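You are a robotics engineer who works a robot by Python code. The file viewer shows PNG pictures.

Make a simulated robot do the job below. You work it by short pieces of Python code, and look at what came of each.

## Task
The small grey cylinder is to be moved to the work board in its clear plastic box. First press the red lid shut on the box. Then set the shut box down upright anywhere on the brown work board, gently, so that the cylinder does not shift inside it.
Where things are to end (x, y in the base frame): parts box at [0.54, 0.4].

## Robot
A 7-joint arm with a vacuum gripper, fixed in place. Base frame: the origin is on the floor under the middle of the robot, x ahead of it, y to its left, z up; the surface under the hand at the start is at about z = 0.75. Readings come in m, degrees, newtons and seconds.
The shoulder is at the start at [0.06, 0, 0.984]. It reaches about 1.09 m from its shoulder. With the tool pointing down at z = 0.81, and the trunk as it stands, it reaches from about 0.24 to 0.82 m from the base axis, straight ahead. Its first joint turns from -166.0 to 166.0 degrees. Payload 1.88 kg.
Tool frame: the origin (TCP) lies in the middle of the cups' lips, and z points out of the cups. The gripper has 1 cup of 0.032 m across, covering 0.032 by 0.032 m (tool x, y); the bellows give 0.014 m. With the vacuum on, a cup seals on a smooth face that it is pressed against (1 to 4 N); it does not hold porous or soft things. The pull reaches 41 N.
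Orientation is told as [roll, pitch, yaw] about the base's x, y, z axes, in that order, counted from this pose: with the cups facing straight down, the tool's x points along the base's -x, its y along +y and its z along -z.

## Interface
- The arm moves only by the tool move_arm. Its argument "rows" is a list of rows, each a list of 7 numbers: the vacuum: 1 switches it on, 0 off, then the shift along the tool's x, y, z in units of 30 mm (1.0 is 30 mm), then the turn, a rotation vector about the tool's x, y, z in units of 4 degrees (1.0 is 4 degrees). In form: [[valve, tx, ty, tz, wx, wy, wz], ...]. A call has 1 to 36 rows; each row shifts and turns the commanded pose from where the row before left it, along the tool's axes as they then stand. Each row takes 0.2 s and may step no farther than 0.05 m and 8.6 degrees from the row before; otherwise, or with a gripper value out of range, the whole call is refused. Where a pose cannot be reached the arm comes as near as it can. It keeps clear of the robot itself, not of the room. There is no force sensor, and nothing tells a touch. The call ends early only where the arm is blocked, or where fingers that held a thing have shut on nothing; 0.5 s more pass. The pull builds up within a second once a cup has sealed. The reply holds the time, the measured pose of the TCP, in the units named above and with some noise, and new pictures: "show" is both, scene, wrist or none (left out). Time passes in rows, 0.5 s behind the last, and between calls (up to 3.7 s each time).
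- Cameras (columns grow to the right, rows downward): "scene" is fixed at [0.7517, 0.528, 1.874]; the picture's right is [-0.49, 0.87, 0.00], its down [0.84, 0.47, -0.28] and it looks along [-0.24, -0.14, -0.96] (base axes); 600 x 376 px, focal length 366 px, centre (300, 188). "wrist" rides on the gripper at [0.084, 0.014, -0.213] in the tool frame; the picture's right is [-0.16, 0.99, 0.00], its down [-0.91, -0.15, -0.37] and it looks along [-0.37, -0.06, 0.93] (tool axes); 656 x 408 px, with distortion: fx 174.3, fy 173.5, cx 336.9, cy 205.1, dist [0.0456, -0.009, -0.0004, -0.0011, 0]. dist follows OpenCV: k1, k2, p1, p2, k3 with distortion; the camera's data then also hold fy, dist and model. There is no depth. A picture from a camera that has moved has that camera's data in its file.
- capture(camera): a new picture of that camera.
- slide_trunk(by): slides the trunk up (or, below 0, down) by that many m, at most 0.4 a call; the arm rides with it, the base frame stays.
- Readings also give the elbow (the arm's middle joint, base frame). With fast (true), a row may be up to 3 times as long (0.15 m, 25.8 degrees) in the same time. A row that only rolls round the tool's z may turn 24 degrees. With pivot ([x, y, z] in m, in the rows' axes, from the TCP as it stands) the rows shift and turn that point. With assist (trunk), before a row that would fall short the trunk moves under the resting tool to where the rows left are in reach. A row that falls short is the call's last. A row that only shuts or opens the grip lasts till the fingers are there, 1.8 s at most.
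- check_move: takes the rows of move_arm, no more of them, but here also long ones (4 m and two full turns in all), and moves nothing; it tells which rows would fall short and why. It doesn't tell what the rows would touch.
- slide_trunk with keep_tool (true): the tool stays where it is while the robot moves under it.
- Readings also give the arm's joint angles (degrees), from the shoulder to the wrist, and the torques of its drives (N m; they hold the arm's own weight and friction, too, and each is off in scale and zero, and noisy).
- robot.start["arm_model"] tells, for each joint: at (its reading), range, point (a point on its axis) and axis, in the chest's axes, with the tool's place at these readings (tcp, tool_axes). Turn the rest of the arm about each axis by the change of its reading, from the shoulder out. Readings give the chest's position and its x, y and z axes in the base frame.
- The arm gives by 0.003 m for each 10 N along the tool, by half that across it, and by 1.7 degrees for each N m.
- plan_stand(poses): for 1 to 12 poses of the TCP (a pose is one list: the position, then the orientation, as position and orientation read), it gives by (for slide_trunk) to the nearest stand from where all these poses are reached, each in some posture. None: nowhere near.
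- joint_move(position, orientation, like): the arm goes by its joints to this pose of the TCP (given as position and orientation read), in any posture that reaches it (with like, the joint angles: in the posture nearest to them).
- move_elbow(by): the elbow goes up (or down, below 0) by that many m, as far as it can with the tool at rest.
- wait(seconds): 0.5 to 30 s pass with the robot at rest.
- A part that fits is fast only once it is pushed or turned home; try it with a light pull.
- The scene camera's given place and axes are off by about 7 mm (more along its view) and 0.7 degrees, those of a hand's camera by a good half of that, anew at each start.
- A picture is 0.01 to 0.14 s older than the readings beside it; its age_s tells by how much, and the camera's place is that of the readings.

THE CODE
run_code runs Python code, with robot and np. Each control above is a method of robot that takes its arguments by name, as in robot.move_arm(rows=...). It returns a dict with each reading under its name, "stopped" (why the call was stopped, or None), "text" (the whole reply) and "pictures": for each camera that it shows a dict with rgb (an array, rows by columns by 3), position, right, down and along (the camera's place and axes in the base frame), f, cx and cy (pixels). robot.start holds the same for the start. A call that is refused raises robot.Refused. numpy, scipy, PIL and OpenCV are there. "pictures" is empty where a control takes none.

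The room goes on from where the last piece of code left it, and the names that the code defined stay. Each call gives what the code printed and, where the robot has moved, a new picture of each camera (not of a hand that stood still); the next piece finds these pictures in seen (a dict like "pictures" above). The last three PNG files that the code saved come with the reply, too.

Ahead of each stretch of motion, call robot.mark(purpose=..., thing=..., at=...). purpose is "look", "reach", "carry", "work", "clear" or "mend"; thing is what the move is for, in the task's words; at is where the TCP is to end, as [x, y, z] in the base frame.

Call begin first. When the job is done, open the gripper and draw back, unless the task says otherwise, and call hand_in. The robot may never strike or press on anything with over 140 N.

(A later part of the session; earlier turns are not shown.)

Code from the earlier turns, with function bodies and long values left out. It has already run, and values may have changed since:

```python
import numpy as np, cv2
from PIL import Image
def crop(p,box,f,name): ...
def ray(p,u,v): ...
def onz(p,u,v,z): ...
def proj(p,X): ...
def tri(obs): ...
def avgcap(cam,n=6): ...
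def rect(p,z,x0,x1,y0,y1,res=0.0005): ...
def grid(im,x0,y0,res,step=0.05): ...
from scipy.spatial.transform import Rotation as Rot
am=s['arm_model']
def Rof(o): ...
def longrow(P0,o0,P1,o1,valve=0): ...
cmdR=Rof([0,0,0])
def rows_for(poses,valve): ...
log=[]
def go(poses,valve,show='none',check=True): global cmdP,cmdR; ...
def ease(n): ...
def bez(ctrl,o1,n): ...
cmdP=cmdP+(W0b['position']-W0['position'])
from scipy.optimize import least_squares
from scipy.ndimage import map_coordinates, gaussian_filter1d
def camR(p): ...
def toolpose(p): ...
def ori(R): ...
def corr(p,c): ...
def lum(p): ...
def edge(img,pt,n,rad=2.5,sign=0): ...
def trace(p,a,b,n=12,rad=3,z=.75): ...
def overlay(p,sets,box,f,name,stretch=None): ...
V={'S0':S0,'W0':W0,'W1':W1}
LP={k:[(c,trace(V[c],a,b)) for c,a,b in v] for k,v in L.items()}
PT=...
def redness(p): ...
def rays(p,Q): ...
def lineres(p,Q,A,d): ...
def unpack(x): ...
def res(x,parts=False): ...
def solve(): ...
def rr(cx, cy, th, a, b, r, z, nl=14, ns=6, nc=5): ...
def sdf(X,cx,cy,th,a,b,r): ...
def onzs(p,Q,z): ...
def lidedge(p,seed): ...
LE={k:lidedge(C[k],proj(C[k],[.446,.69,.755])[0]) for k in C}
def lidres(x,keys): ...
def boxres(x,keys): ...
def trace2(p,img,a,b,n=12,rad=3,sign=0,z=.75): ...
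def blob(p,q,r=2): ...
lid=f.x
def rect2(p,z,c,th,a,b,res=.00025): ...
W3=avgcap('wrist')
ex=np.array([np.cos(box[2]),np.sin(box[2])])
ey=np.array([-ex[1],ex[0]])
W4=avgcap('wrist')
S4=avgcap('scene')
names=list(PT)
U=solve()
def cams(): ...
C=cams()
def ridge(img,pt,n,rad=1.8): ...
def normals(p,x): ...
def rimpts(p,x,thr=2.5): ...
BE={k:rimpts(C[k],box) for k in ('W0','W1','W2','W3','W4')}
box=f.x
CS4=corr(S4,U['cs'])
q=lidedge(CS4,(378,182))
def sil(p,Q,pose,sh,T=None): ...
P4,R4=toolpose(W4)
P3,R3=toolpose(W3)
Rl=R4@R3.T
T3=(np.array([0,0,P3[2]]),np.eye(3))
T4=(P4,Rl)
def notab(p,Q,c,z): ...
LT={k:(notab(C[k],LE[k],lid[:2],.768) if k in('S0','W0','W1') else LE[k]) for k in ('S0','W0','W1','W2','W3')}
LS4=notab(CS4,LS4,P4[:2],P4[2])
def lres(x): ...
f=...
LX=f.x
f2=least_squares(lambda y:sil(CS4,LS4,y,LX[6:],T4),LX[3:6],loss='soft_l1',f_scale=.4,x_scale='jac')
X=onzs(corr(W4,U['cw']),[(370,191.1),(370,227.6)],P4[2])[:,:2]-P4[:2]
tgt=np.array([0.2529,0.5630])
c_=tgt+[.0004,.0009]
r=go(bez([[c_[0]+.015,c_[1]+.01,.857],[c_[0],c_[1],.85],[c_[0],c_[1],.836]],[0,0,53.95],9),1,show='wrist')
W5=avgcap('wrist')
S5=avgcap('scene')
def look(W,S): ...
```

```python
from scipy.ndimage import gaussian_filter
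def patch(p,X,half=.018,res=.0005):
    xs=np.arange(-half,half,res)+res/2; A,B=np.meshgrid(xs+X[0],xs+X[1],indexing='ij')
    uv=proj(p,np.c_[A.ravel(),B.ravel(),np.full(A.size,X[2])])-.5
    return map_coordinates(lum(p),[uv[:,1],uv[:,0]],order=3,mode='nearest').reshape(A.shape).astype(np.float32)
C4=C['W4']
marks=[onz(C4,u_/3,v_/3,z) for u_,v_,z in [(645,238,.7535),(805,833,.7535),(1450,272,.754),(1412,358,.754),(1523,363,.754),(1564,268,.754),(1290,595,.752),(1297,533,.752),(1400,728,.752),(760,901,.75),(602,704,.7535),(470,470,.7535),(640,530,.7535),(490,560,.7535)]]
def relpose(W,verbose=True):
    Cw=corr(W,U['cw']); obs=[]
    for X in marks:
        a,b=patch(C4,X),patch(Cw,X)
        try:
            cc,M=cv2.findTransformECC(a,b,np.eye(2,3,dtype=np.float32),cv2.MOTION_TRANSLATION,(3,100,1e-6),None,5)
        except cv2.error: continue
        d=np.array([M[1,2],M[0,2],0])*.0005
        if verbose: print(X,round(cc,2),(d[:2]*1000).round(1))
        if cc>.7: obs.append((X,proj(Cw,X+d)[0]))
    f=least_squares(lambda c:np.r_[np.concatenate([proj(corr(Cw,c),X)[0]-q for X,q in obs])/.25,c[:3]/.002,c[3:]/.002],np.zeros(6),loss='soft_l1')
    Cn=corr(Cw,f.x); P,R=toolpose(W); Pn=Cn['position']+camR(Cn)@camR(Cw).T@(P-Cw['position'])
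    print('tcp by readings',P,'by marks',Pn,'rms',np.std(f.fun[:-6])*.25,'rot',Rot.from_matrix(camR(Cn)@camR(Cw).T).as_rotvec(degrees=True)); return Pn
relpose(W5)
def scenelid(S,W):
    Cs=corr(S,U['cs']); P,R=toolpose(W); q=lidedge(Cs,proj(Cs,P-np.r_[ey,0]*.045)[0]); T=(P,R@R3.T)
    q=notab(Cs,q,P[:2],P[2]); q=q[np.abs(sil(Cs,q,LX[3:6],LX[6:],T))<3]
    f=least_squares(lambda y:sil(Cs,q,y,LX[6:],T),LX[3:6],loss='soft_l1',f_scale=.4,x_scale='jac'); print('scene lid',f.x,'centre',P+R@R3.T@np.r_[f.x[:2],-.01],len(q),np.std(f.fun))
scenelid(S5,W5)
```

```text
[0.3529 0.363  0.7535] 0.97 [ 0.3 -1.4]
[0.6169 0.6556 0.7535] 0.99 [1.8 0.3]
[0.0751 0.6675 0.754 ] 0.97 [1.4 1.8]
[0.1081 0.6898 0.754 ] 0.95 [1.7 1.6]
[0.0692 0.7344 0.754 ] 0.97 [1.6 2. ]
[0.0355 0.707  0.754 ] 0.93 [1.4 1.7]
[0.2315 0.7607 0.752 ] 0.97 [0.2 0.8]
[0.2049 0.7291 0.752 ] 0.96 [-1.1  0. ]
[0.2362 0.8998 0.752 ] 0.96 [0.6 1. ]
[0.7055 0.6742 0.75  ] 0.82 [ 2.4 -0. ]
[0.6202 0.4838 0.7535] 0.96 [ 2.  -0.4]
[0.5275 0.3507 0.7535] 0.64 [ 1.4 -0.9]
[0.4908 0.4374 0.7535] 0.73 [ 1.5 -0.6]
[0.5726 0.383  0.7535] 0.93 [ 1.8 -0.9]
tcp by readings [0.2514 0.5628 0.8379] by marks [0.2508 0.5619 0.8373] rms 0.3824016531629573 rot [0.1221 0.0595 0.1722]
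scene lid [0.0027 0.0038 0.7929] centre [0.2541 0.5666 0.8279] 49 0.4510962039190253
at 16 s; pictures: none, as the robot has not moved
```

```python
c_=cmdP[:2]+[.0015,.0004]
r=go(bez([[c_[0],c_[1],.834],[c_[0],c_[1],.831],[c_[0],c_[1],.8245]],None,5),1)
W6=avgcap('wrist'); S6=avgcap('scene')
look(W6,S6); relpose(W6,False); scenelid(S6,W6)
```

```text
cmd [0.2548 0.5643 0.8245] stopped None
time: 17.6
position: [0.2525, 0.5631, 0.8254]
orientation: [-0.2, 0.1, 54.2]
joint angles: [-71.1, 31.8, 17.5, 81.5, -15.4, 57.6, 1.6]
joint torques: [0.5, 0.34, 2.32, 4.47, 0.03, -0.15, 0.02]
elbow: [0.1518, 0.2662, 1.3529]
joints allow a turn about the tool's z of: [170.0, -170.0]
trunk travel left (down, up): [-0.527, 0.063]
chest position: [-0.0005, 0.0, 1.0838]
chest axes: [[1.0, 0.0, 0.0005], [0.0, 1.0, -0.0004], [-0.0005, 0.0004, 1.0]]
tool [0.2524 0.5626 0.8256] [-0.0968  0.124  54.0582]
lid in hand [0.0018 0.0037 0.7858] 0.1810597492857616 lid centre [0.2542 0.5662 0.8156] yaw 44.77617665182123
tcp by readings [0.2524 0.5626 0.8256] by marks [0.2526 0.5631 0.8254] rms 0.388620460784872 rot [ 0.1022 -0.0069  0.2458]
scene lid [0.0032 0.0055 0.7951] centre [0.2555 0.568  0.8156] 37 0.3764029631505237
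at 18 s; pictures: scene, wrist, a.png, b.png, c.png
```

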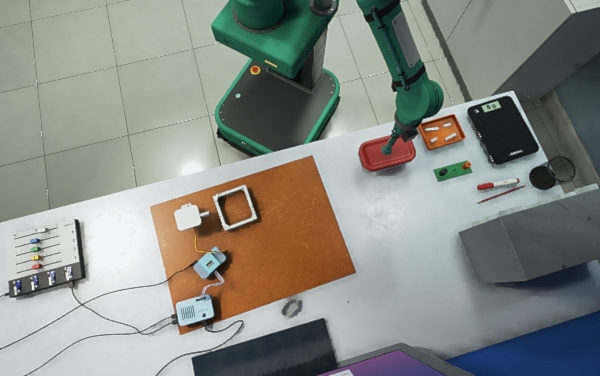

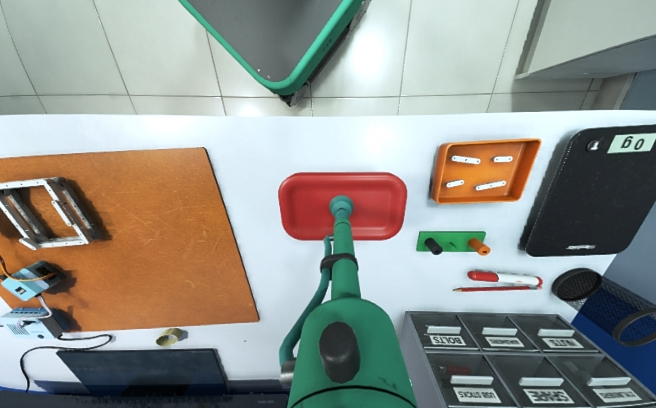

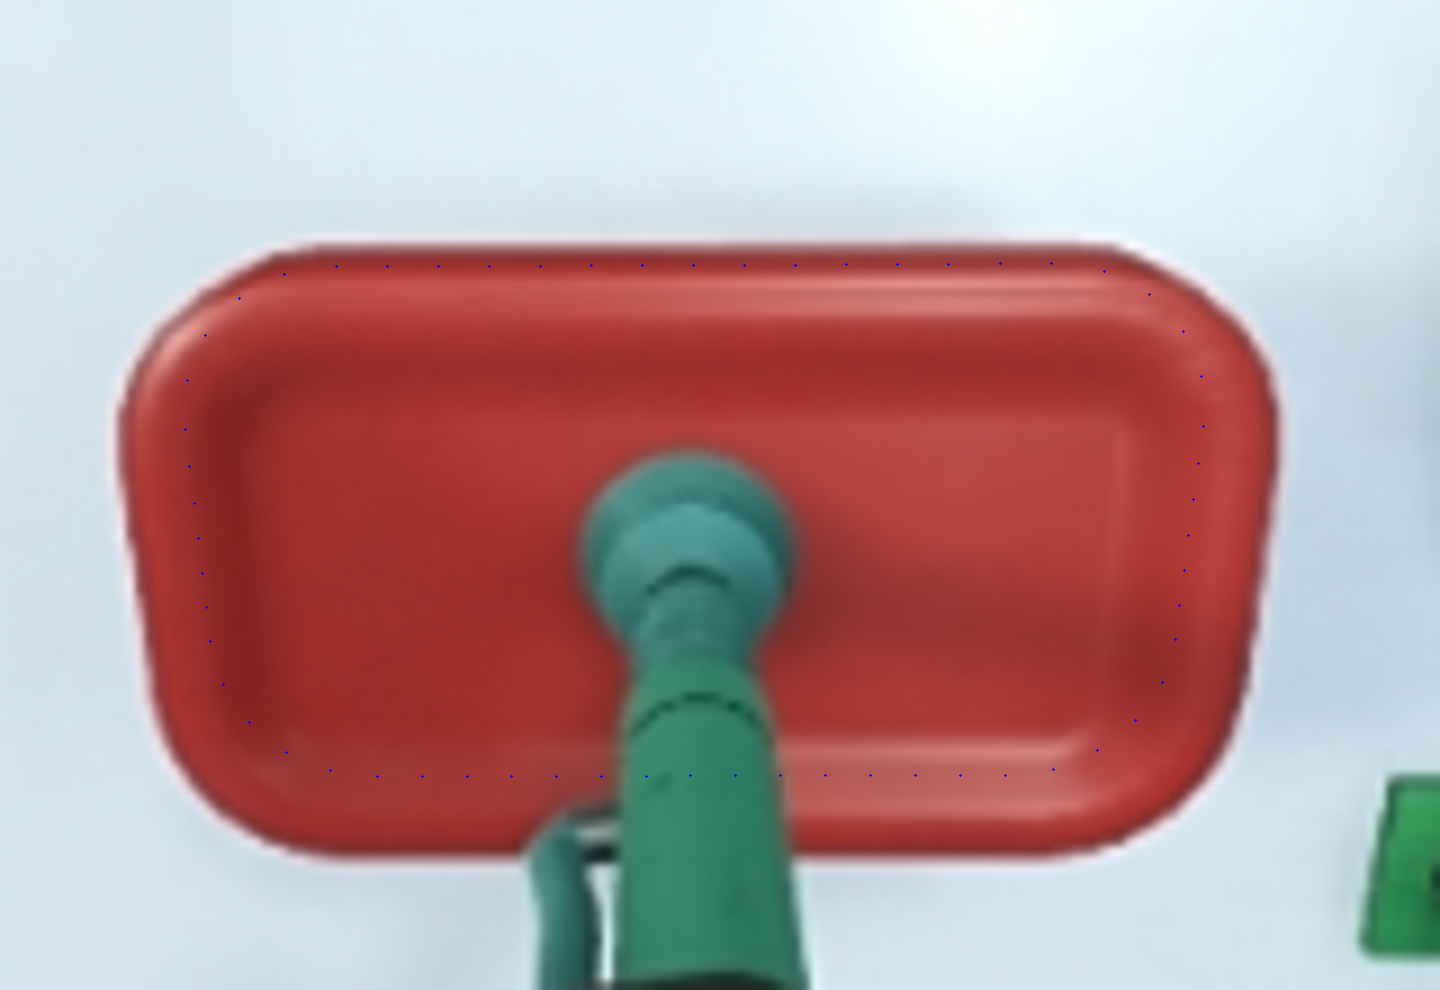

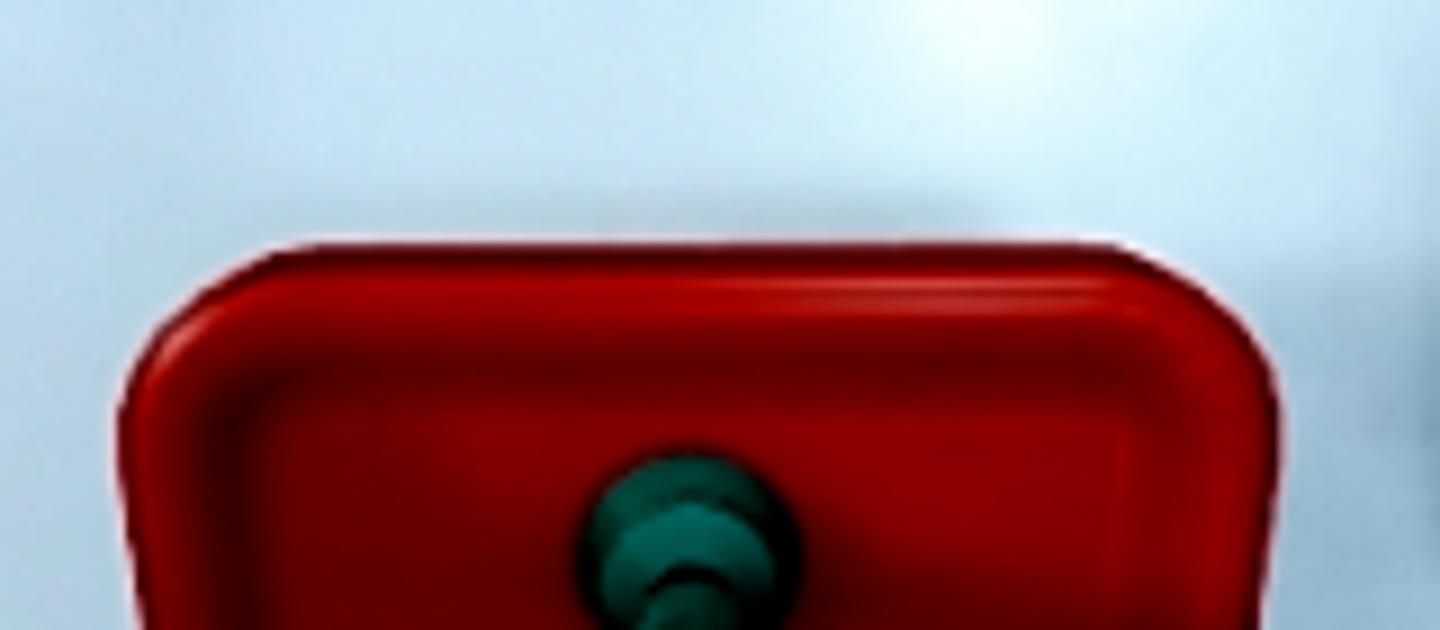

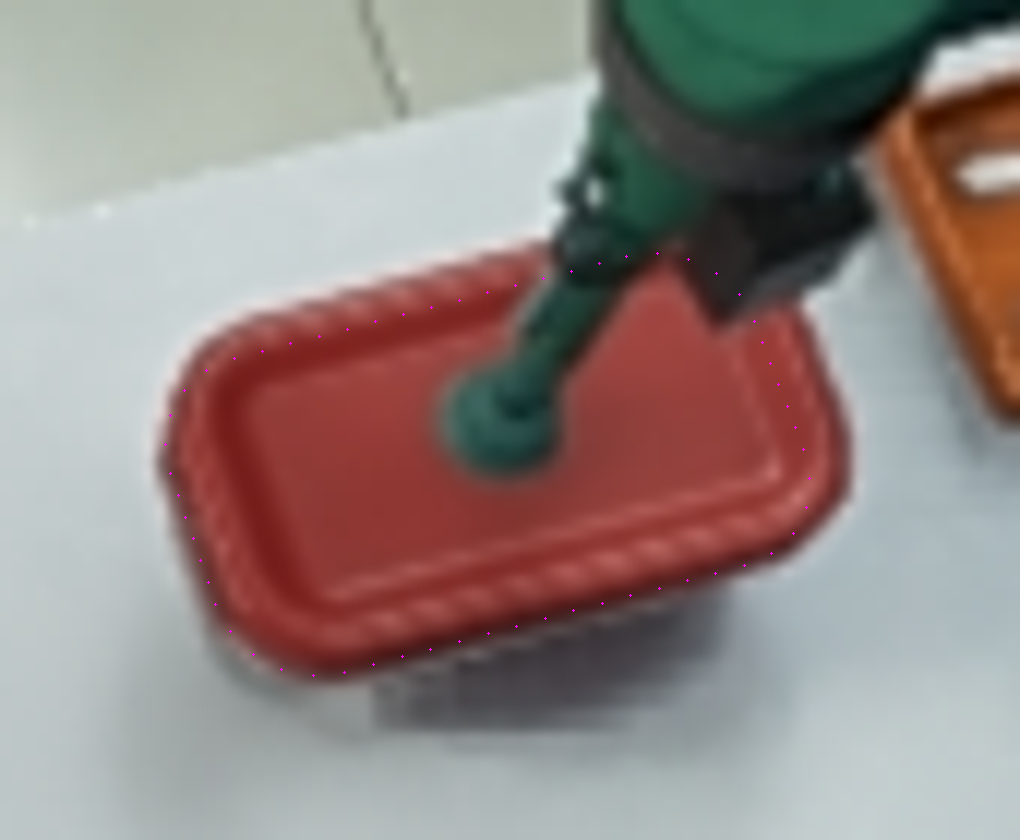

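```python
robot.mark(purpose='work',thing='red lid',at=[0.253,0.563,0.808])
c_=cmdP[:2]+[.0004,.0003]
r=go(bez([[c_[0],c_[1],.821],[c_[0],c_[1],.809]],None,6),1)
W7=avgcap('wrist',4); S7=avgcap('scene',4)
look(W7,S7); relpose(W7,False)
```

```text
cmd [0.2552 0.5646 0.809 ] stopped None
time: 19.1
position: [0.2522, 0.5646, 0.8211]
orientation: [0.0, -0.1, 54.2]
joint angles: [-71.1, 32.5, 17.7, 80.9, -15.2, 57.1, 1.6]
joint torques: [-1.41, 12.45, 10.27, 7.45, 0.45, -1.74, 0.11]
elbow: [0.1528, 0.2688, 1.3488]
joints allow a turn about the tool's z of: [170.0, -170.0]
trunk travel left (down, up): [-0.527, 0.063]
chest position: [-0.0006, -0.0016, 1.084]
chest axes: [[1.0, 0.0, 0.001], [0.0, 1.0, 0.0011], [-0.001, -0.0011, 1.0]]
tool [0.2535 0.5657 0.8209] [ 0.0309 -0.1171 54.13  ]
lid in hand [0.002  0.004  0.7872] 0.23050609004032013 lid centre [0.2556 0.5697 0.8109] yaw 44.928227515481396
tcp by readings [0.2535 0.5657 0.8209] by marks [0.2534 0.5642 0.821 ] rms 0.3607071226543097 rot [ 0.0705 -0.0069  0.1847]
at 19 s; pictures: scene, wrist, a.png, b.png, c.png
```

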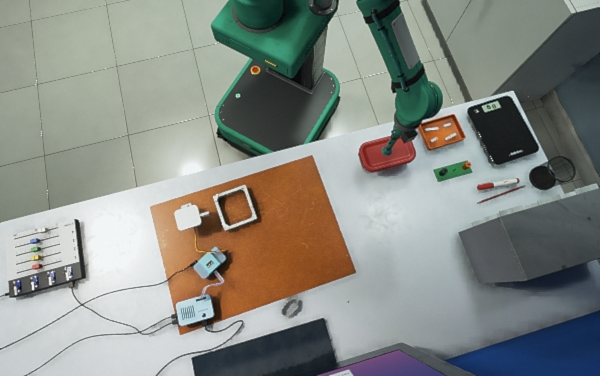

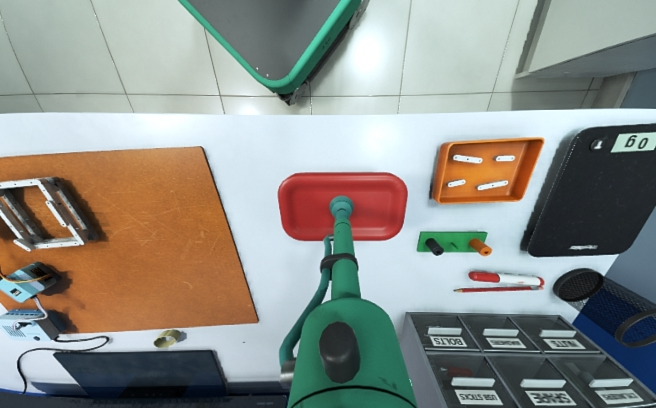

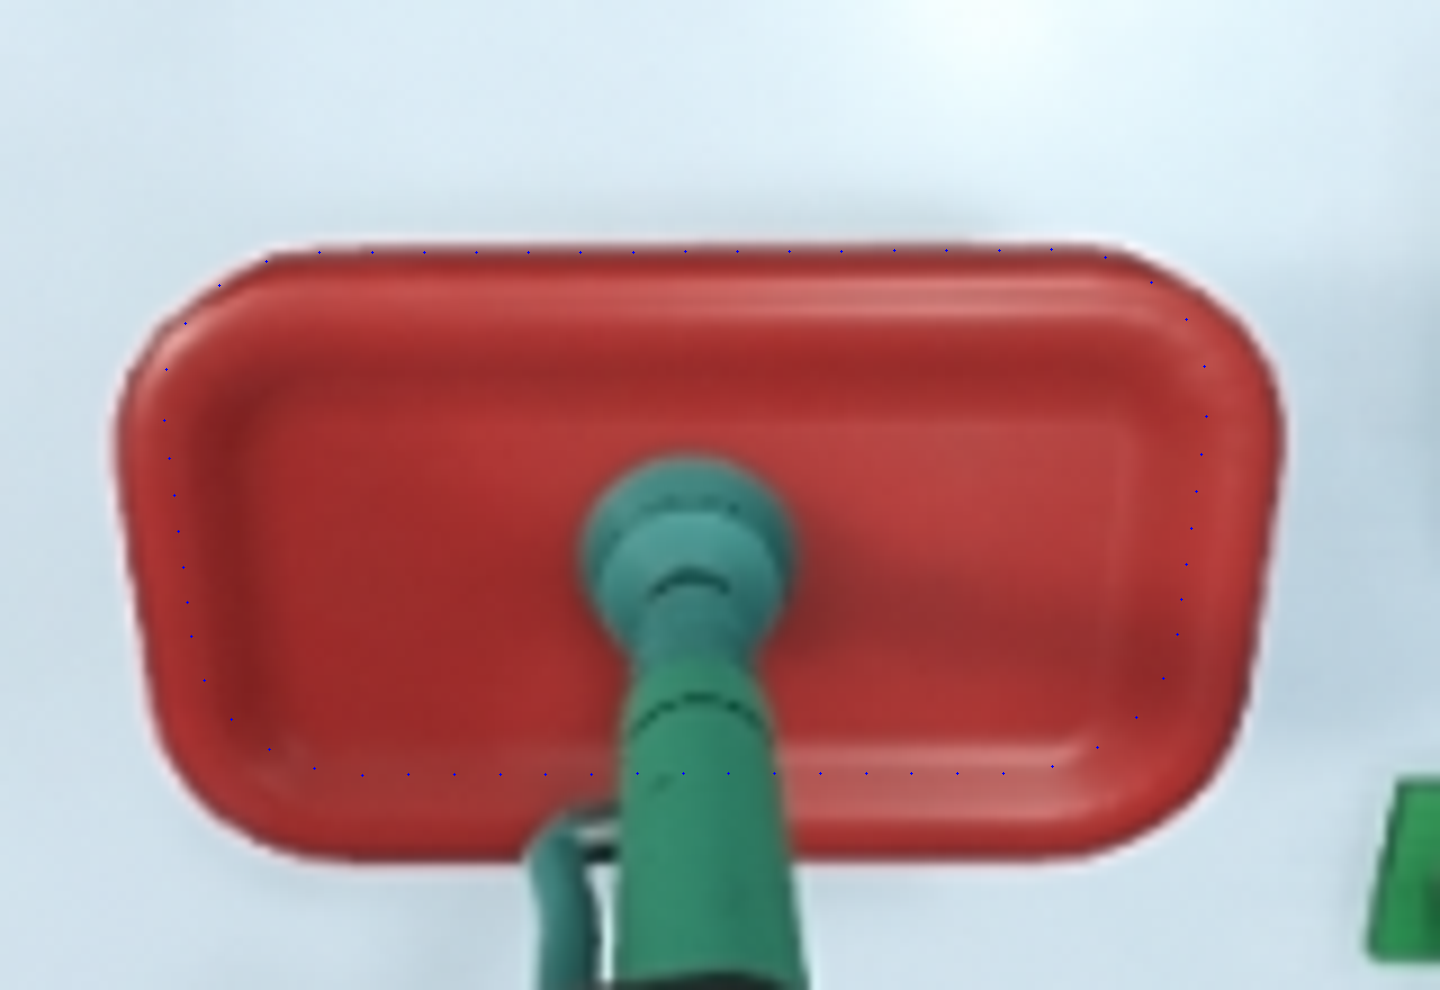

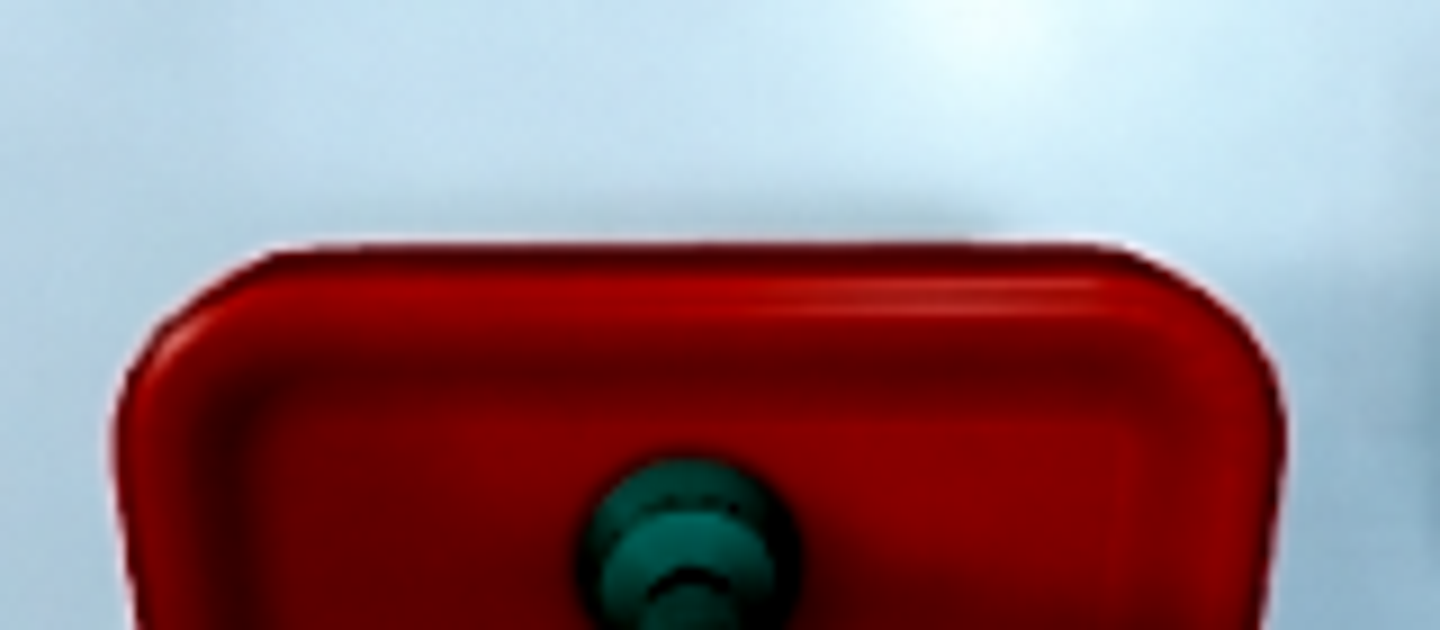

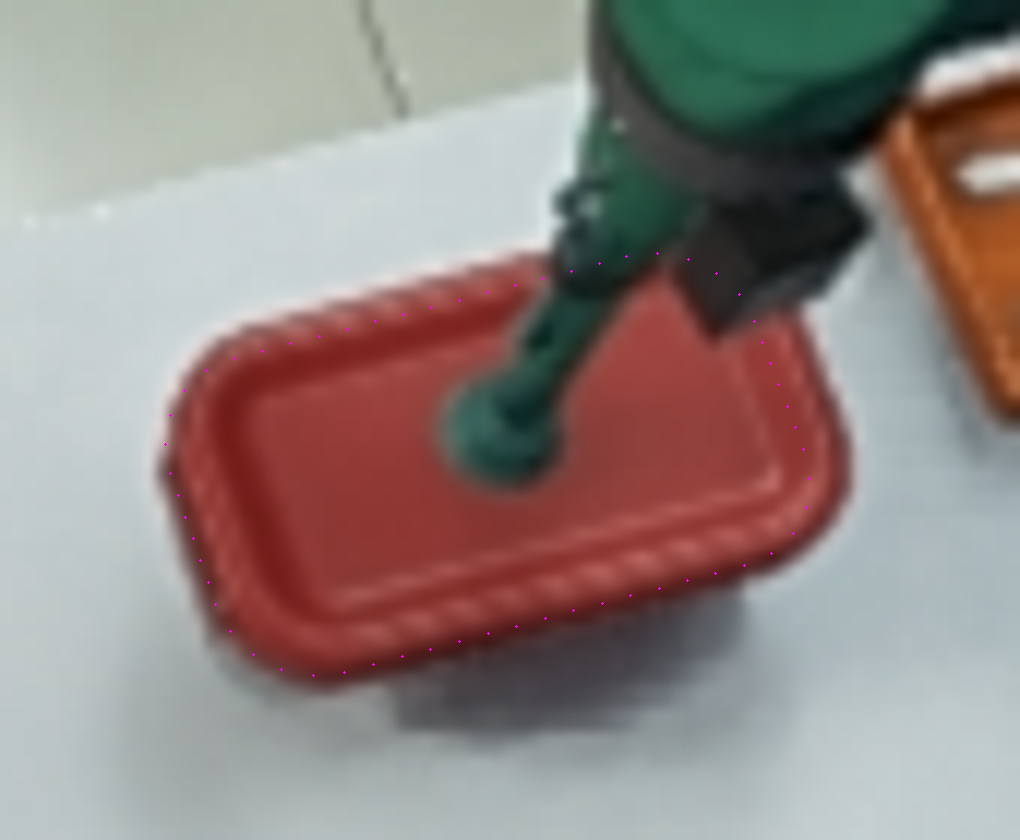

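```python
def fk(q):
    pts=np.array(am['point'],float); ax=np.array(am['axis'],float); tcp=np.array(am['tcp'],float); dq=np.radians(np.array(q)-am['at'])
    for i in range(7):
        Rm=Rot.from_rotvec(ax[i]/np.linalg.norm(ax[i])*dq[i]).as_matrix()
        pts[i+1:]=(pts[i+1:]-pts[i])@Rm.T+pts[i]; ax[i+1:]=ax[i+1:]@Rm.T; tcp=Rm@(tcp-pts[i])+pts[i]
    return tcp,np.cross(ax,tcp-pts),ax
ref=log[-2][2]
def force(r):
    tcp,J,ax=fk(r['joint angles']); dt=np.array(r['joint torques'])-ref['joint torques']; w=1/np.array([.4,.8,.5,.3,.08,.1,.05])
    A=np.vstack([np.c_[J,ax]*w[:,None],np.c_[np.zeros((3,3)),np.eye(3)/.2]])
    x=np.linalg.lstsq(A,np.r_[-dt*w,0,0,0],rcond=None)[0]; print('force on tool',x[:3].round(1),'moment',x[3:].round(2),'fk',tcp+r['chest position']); return x
force(log[-2][2]); force(log[-1][2])
ims=[rect2(C[k],.806,box,box[2],.075,.11,.0003) for k in ('W0','W1','W2','W3')]
ims=[grid(np.clip((im.astype(float)-130)*2,0,255).astype(np.uint8),-.075,-.11,.0003,.04) for im in ims]
Image.fromarray(np.vstack([np.hstack(ims[:2]),np.hstack(ims[2:])])).save('b.png')
```

```text
force on tool [0. 0. 0.] moment [0. 0. 0.] fk [0.2523 0.5626 0.8266]
force on tool [ 0.1 -7.7 22.2] moment [0.14 0.18 0.07] fk [0.253  0.564  0.8211]
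at 19 s; pictures: b.png
```

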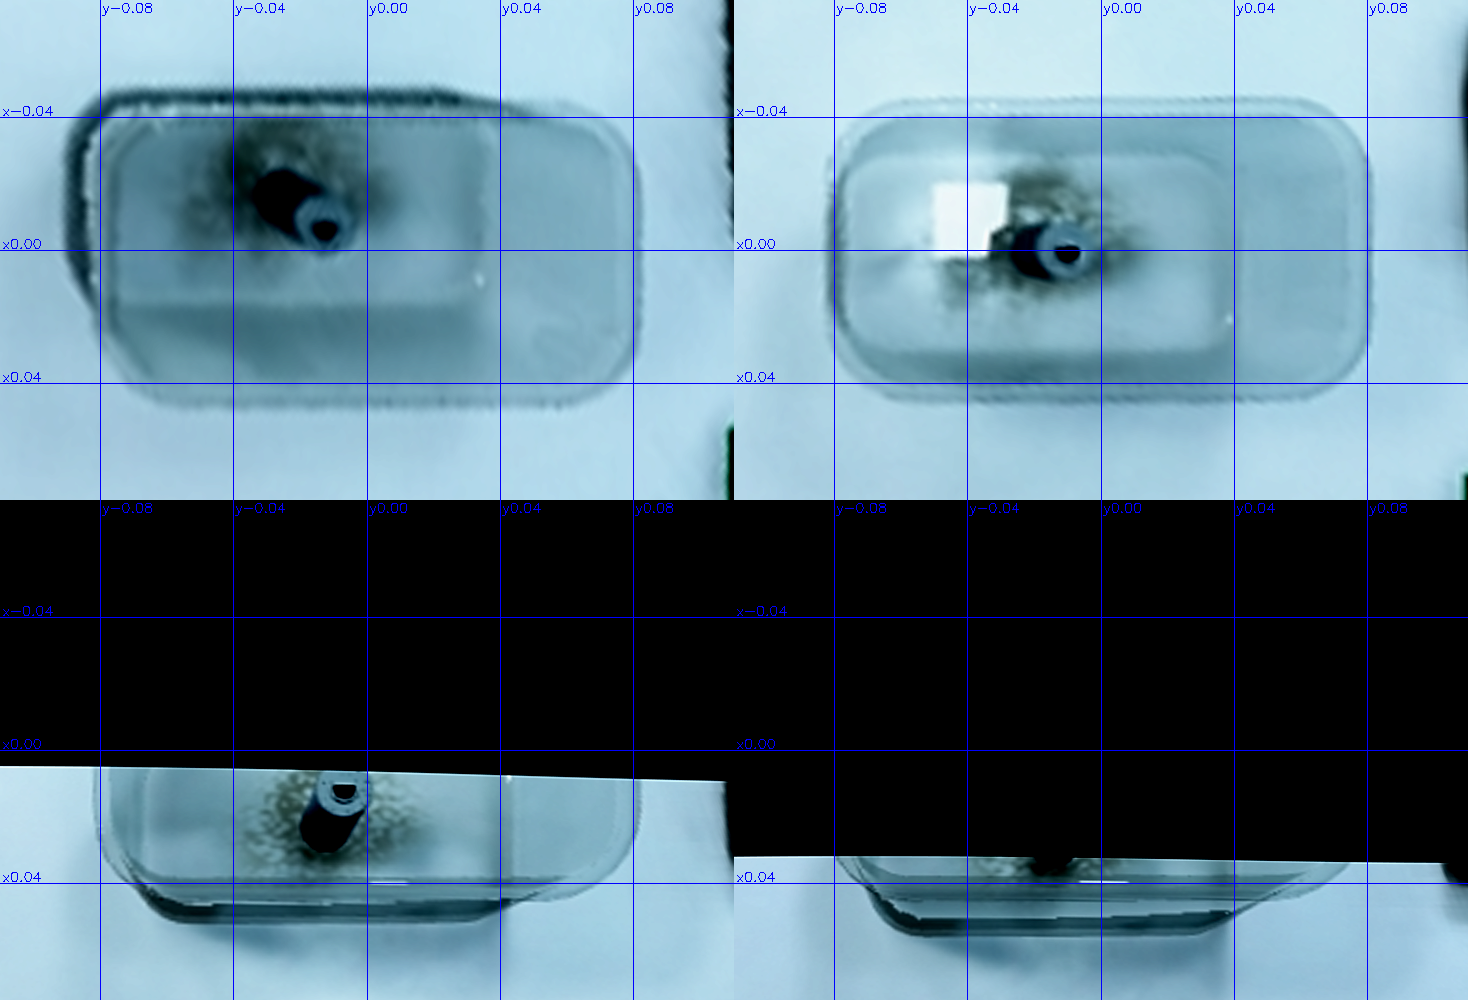

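```python
c_=cmdP[:2]+[-.0003,-.0020]
robot.mark(purpose='work',thing='red lid',at=[0.253,0.563,0.815])
r=go(bez([[c_[0],c_[1],.799]],None,5),1); force(r)
W8=avgcap('wrist',4); S8=avgcap('scene',4)
look(W8,S8); relpose(W8,False)
```

```text
cmd [0.2549 0.5626 0.799 ] stopped None
time: 20.5
position: [0.2522, 0.5656, 0.8157]
orientation: [0.0, -0.4, 54.2]
joint angles: [-71.1, 32.6, 18.0, 81.1, -14.9, 56.1, 1.9]
joint torques: [0.06, 17.56, 15.3, 11.76, 0.01, -0.8, 0.09]
elbow: [0.1543, 0.2705, 1.3461]
joints allow a turn about the tool's z of: [170.0, -170.0]
trunk travel left (down, up): [-0.527, 0.063]
chest position: [-0.0008, -0.0013, 1.0838]
chest axes: [[1.0, 0.0001, 0.0012], [-0.0001, 1.0, 0.0011], [-0.0012, -0.0011, 1.0]]
force on tool [-0.7 -3.1 28.9] moment [0.11 0.11 0.06] fk [0.2528 0.5642 0.8162]
tool [0.2548 0.5652 0.8164] [ 0.1318 -0.3563 54.163 ]
lid in hand [0.0022 0.0051 0.7829] 1.182926800891743 lid centre [0.257  0.5703 0.8064] yaw 44.7142790285303
tcp by readings [0.2548 0.5652 0.8164] by marks [0.2537 0.5644 0.8162] rms 0.3981187079148727 rot [ 0.0857 -0.0011  0.1734]
at 20 s; pictures: scene, wrist, a.png, b.png, c.png
```

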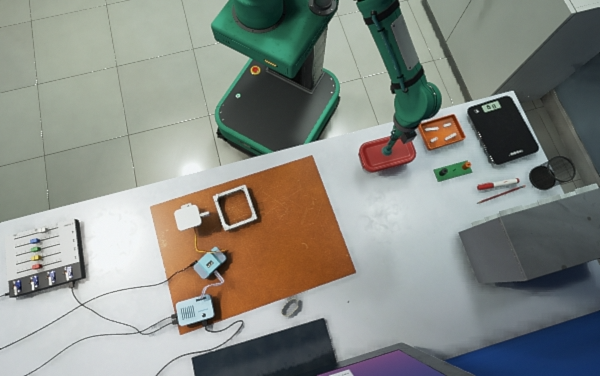

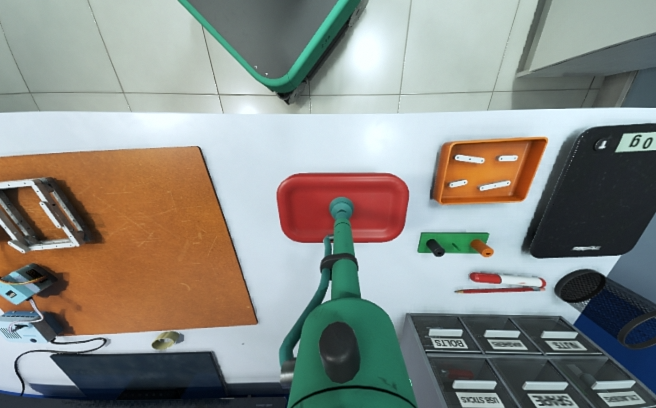

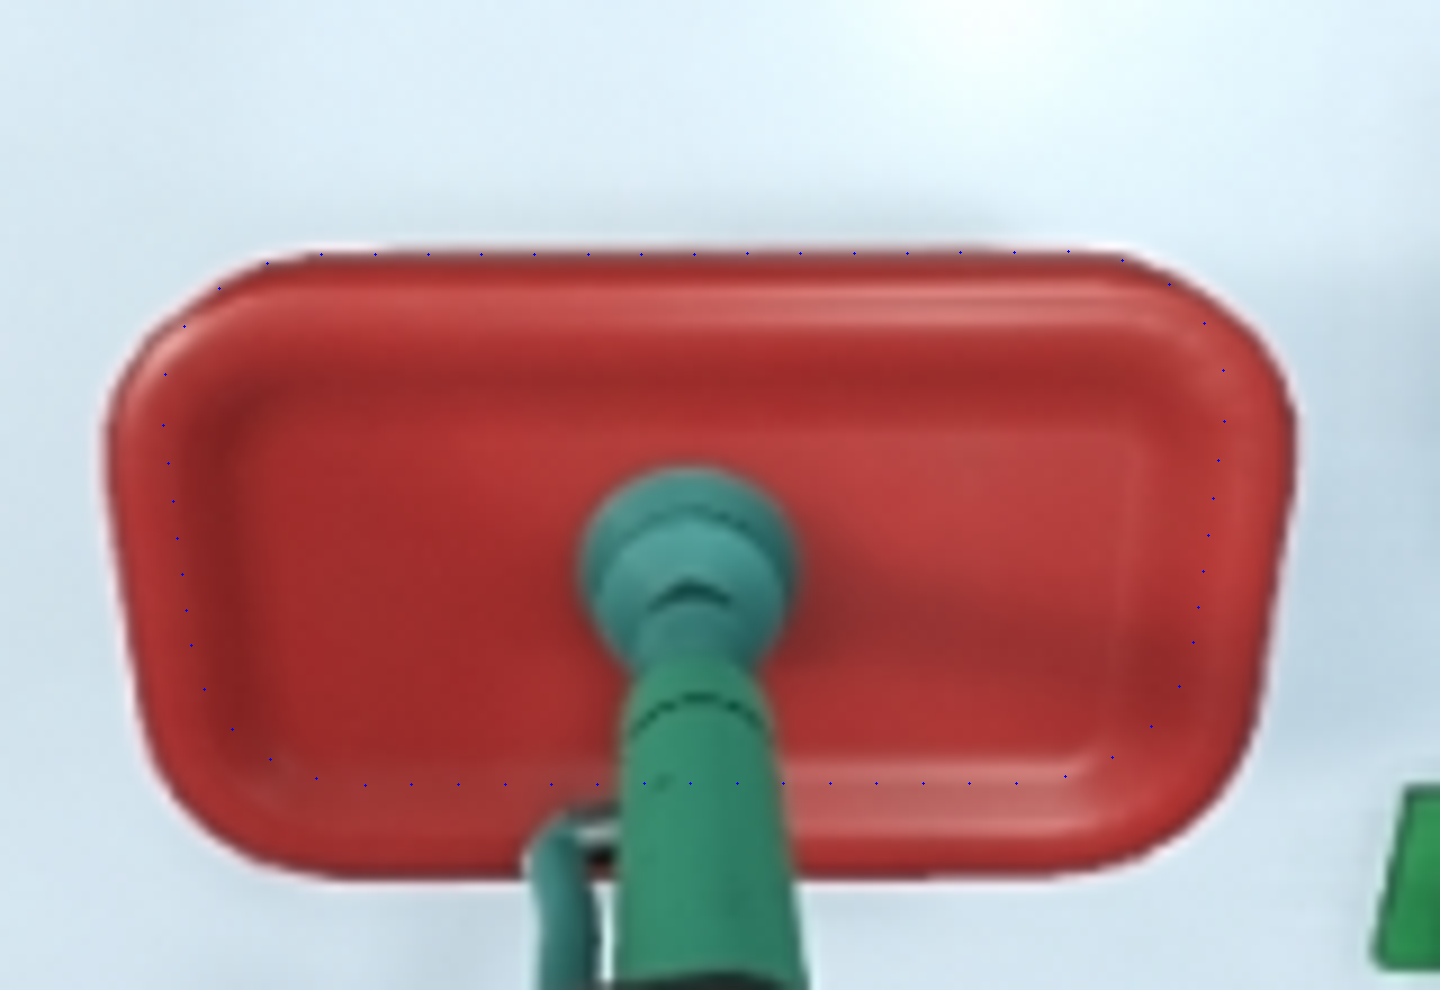

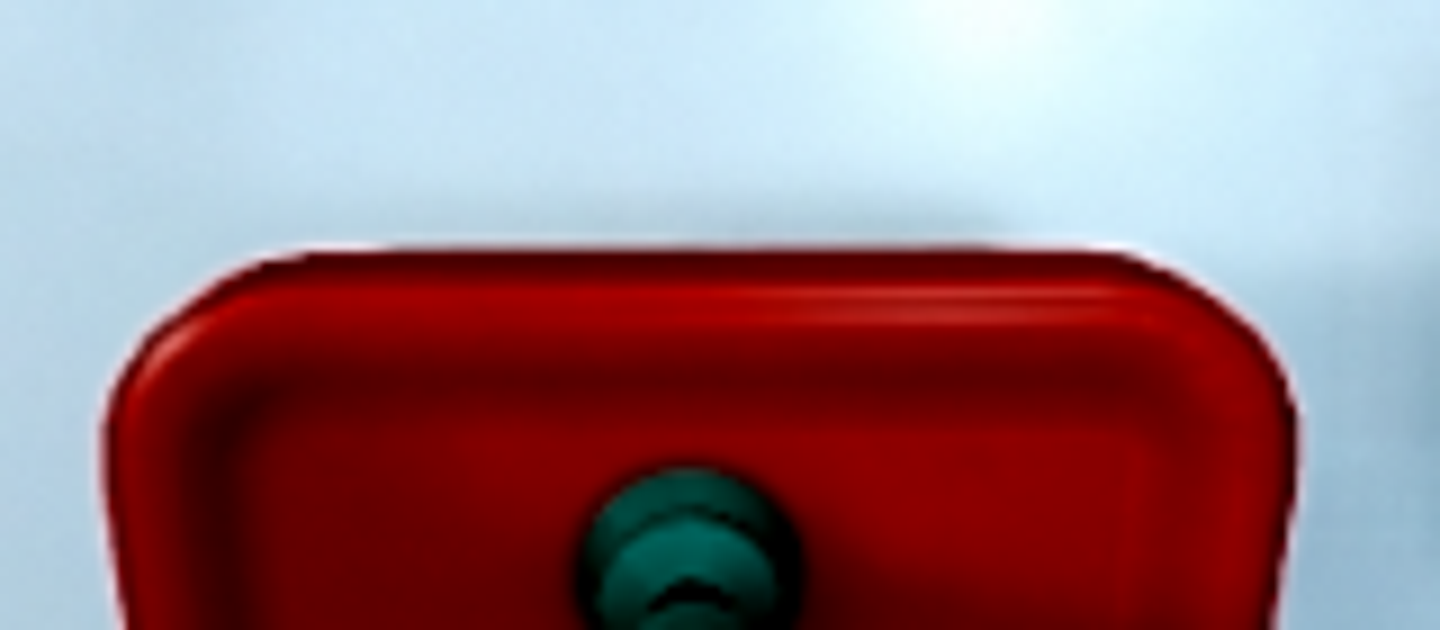

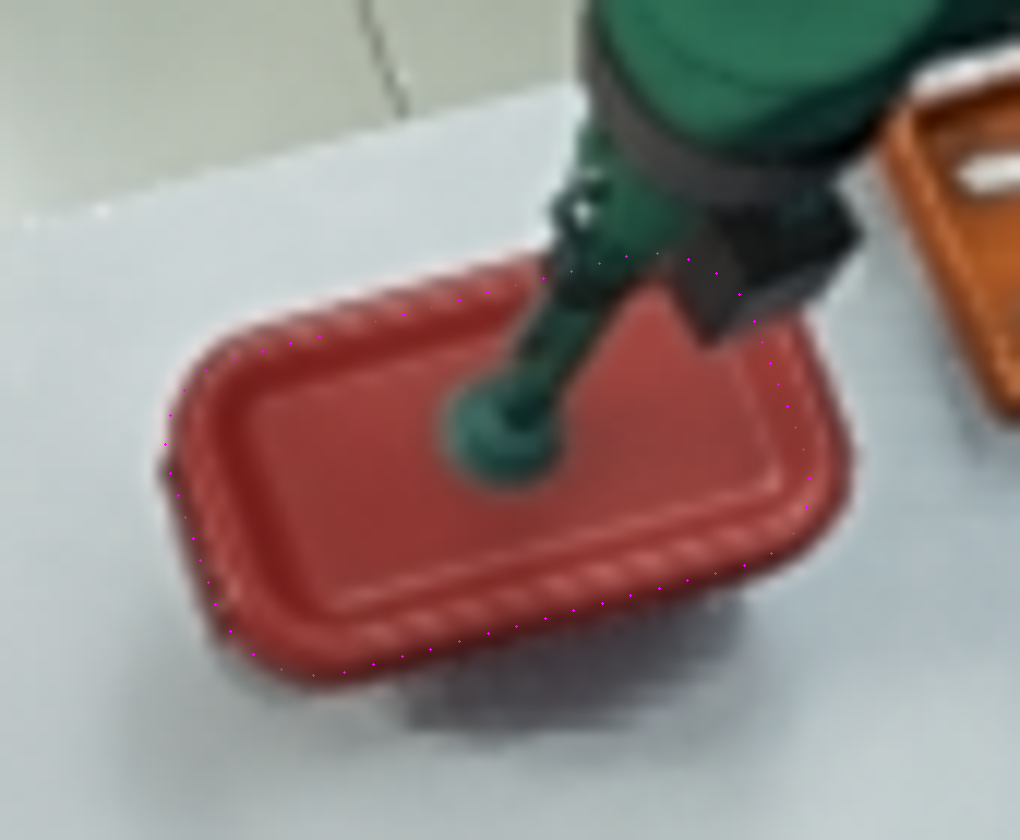

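```python
def lid6(W,name=''):
    P,R=toolpose(W); Cw=corr(W,U['cw']); q=lidedge(Cw,(310,205)); q=q[~((q[:,0]>319)&(q[:,0]<358)&(q[:,1]>190))]
    def T(y): return (P+y[:3],Rot.from_rotvec(y[3:]).as_matrix())
    f=least_squares(lambda y:sil(Cw,q,[0,0,np.radians(45)],LX[6:],T(y)),np.r_[R@R3.T@[.002,.004,0],Rot.from_matrix(R@R3.T).as_rotvec()],loss='soft_l1',f_scale=.4,x_scale='jac')
    print(name,'tcp',P,'lid',P+f.x[:3],'dz %.4f'%f.x[2],'rot',np.degrees(f.x[3:]).round(2),'rms %.2f'%np.std(f.fun))
for n,W in dict(W3=W3,W4=W4,W5=W5,W6=W6,W7=W7,W8=W8).items(): lid6(W,n)
```

```text
W3 tcp [0.4446 0.6812 0.7714] lid [0.4464 0.685  0.7714] dz 0.0000 rot [-0.05  0.03  0.05] rms 0.18
W4 tcp [0.3367 0.6179 0.8591] lid [0.3385 0.6217 0.8591] dz -0.0001 rot [-0.35 -0.   -0.14] rms 0.17
W5 tcp [0.2514 0.5628 0.8379] lid [0.2533 0.5666 0.8376] dz -0.0003 rot [-0.23  0.05 -0.19] rms 0.18
W6 tcp [0.2524 0.5626 0.8256] lid [0.2543 0.5664 0.8254] dz -0.0003 rot [-0.28  0.28 -0.21] rms 0.18
W7 tcp [0.2535 0.5657 0.8209] lid [0.2553 0.5693 0.822 ] dz 0.0012 rot [ 0.01  0.05 -0.11] rms 0.20
W8 tcp [0.2548 0.5652 0.8164] lid [0.2565 0.5688 0.8223] dz 0.0059 rot [ 0.17 -0.28 -0.24] rms 0.23
at 20 s; pictures: none, as the robot has not moved
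```

```python
c_=cmdP[:2]+[-.0004,-.0012]
robot.mark(purpose='work',thing='red lid',at=[0.253,0.564,0.808])
r=go(bez([[c_[0],c_[1],.786]],None,6),1); force(r)
W9=avgcap('wrist',4); S9=avgcap('scene',4)
lid6(W9,'W9'); relpose(W9,False)
overlay(W9,[],(265,145,425,255),8,'a.png'); overlay(S9,[],(345,115,430,185),12,'c.png')
```

```text
cmd [0.2545 0.5614 0.786 ] stopped None
time: 21.8
position: [0.2529, 0.5654, 0.8083]
orientation: [0.1, -0.6, 54.2]
joint angles: [-71.1, 33.1, 18.5, 81.0, -14.5, 54.8, 2.3]
joint torques: [0.28, 23.44, 19.85, 13.85, -0.01, -1.07, 0.03]
elbow: [0.1534, 0.2753, 1.3438]
joints allow a turn about the tool's z of: [170.0, -170.0]
trunk travel left (down, up): [-0.527, 0.063]
chest position: [-0.0011, -0.0019, 1.084]
chest axes: [[1.0, 0.0, 0.0015], [0.0, 1.0, 0.0016], [-0.0015, -0.0016, 1.0]]
force on tool [-1.3 -4.4 39. ] moment [0.14 0.02 0.01] fk [0.2526 0.5641 0.8075]
W9 tcp [0.2546 0.5656 0.809 ] lid [0.2561 0.569  0.8228] dz 0.0139 rot [-0.17 -0.16 -0.43] rms 0.24
tcp by readings [0.2546 0.5656 0.809 ] by marks [0.2538 0.565  0.8079] rms 0.3694448924877846 rot [ 0.1362 -0.0403  0.3012]
at 22 s; pictures: scene, wrist, a.png, c.png
```

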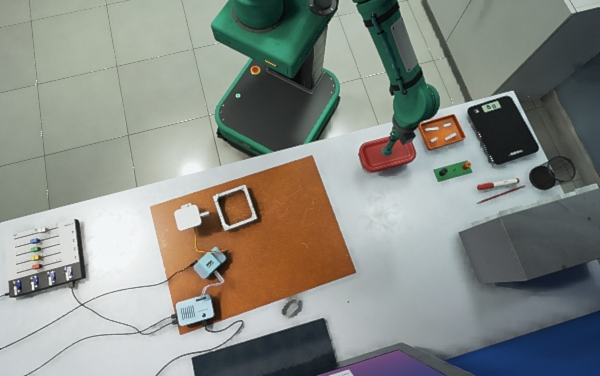

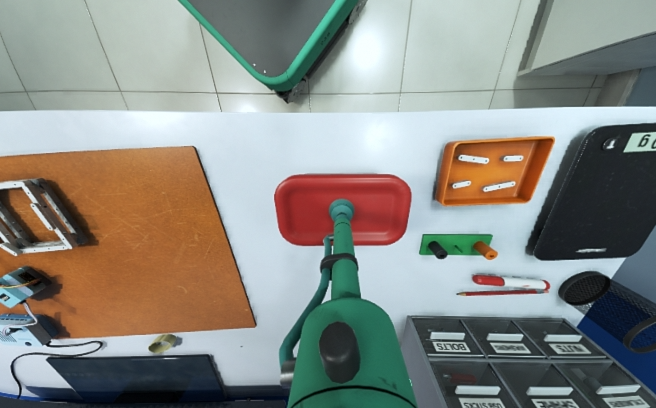

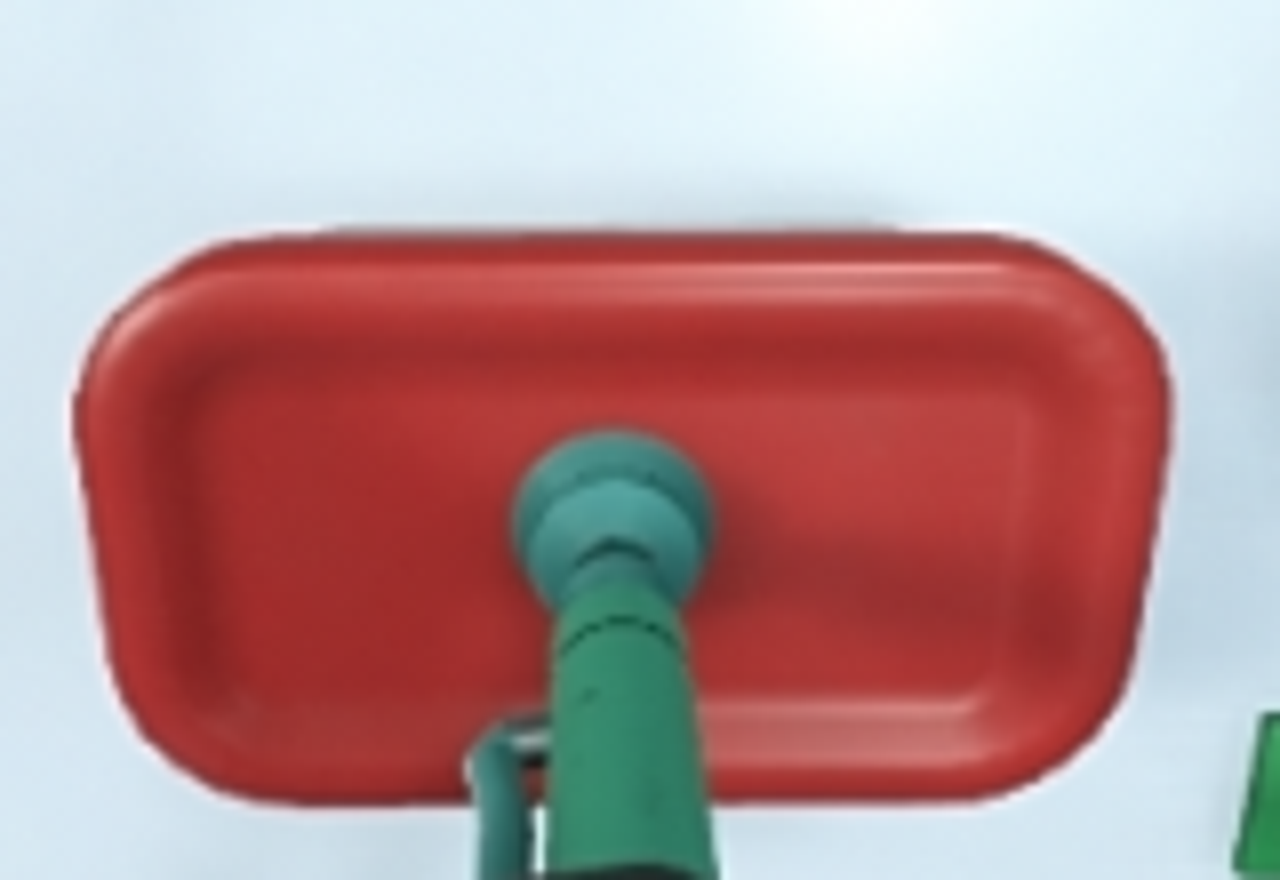

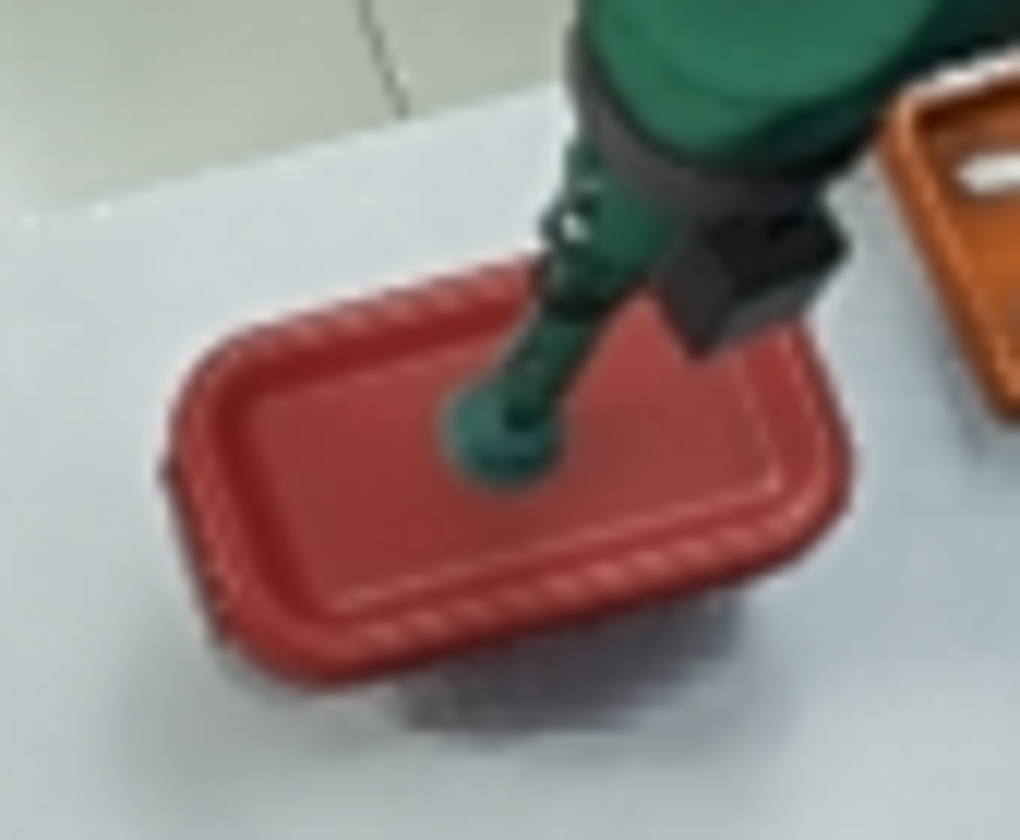

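```python
robot.mark(purpose='work',thing='red lid',at=[0.253,0.564,0.838])
zs=[.788,.793,.800,.807,.813,.8175,.821,.824,.827,.830,.833,.8355,.837]
kz=[.786,.799,.809,.821,.84]
ps=[(np.array([np.interp(z,kz,[.2545,.2549,.2552,.2555,.2555]),np.interp(z,kz,[.5614,.5624,.5633,.5651,.5651]),z]),cmdR) for z in zs]
r=go(ps,1); force(r)
W10=avgcap('wrist'); S10=avgcap('scene',10)
lid6(W10,'W10'); relpose(W10,False)
def side(ps_,box_,f,name,st=(0,255)):
    ims=[np.array(Image.fromarray(np.clip((p['rgbf']-st[0])*255/(st[1]-st[0]),0,255).astype(np.uint8)).crop(box_).resize(((box_[2]-box_[0])*f,(box_[3]-box_[1])*f),Image.BICUBIC)) for p in ps_]
    Image.fromarray(np.hstack(ims)).save(name)
side([S5,S10],(350,125,425,185),11,'a.png',(40,230)); side([W5,W10],(265,145,425,255),5,'b.png',(100,255))
```

```text
cmd [0.2555 0.5651 0.837 ] stopped None
time: 25.4
position: [0.254, 0.5633, 0.8371]
orientation: [0.0, 0.1, 54.2]
joint angles: [-71.0, 31.0, 17.2, 81.2, -15.9, 59.3, 0.9]
joint torques: [0.36, 1.38, 2.67, 4.38, 0.08, -0.03, 0.02]
elbow: [0.1494, 0.2615, 1.3568]
joints allow a turn about the tool's z of: [170.0, -170.0]
trunk travel left (down, up): [-0.527, 0.063]
chest position: [-0.001, -0.0004, 1.0836]
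chest axes: [[1.0, 0.0, 0.0005], [0.0, 1.0, -0.0004], [-0.0005, 0.0004, 1.0]]
force on tool [ 0.2 -0.1  0.3] moment [ 0.08 -0.03  0.  ] fk [0.253  0.5628 0.839 ]
W10 tcp [0.2554 0.5638 0.8382] lid [0.2573 0.5675 0.8494] dz 0.0112 rot [-0.76  0.56 -0.12] rms 0.14
tcp by readings [0.2554 0.5638 0.8382] by marks [0.2547 0.5633 0.8381] rms 0.4205805615191729 rot [0.0625 0.0259 0.2161]
at 25 s; pictures: scene, wrist, a.png, b.png
```

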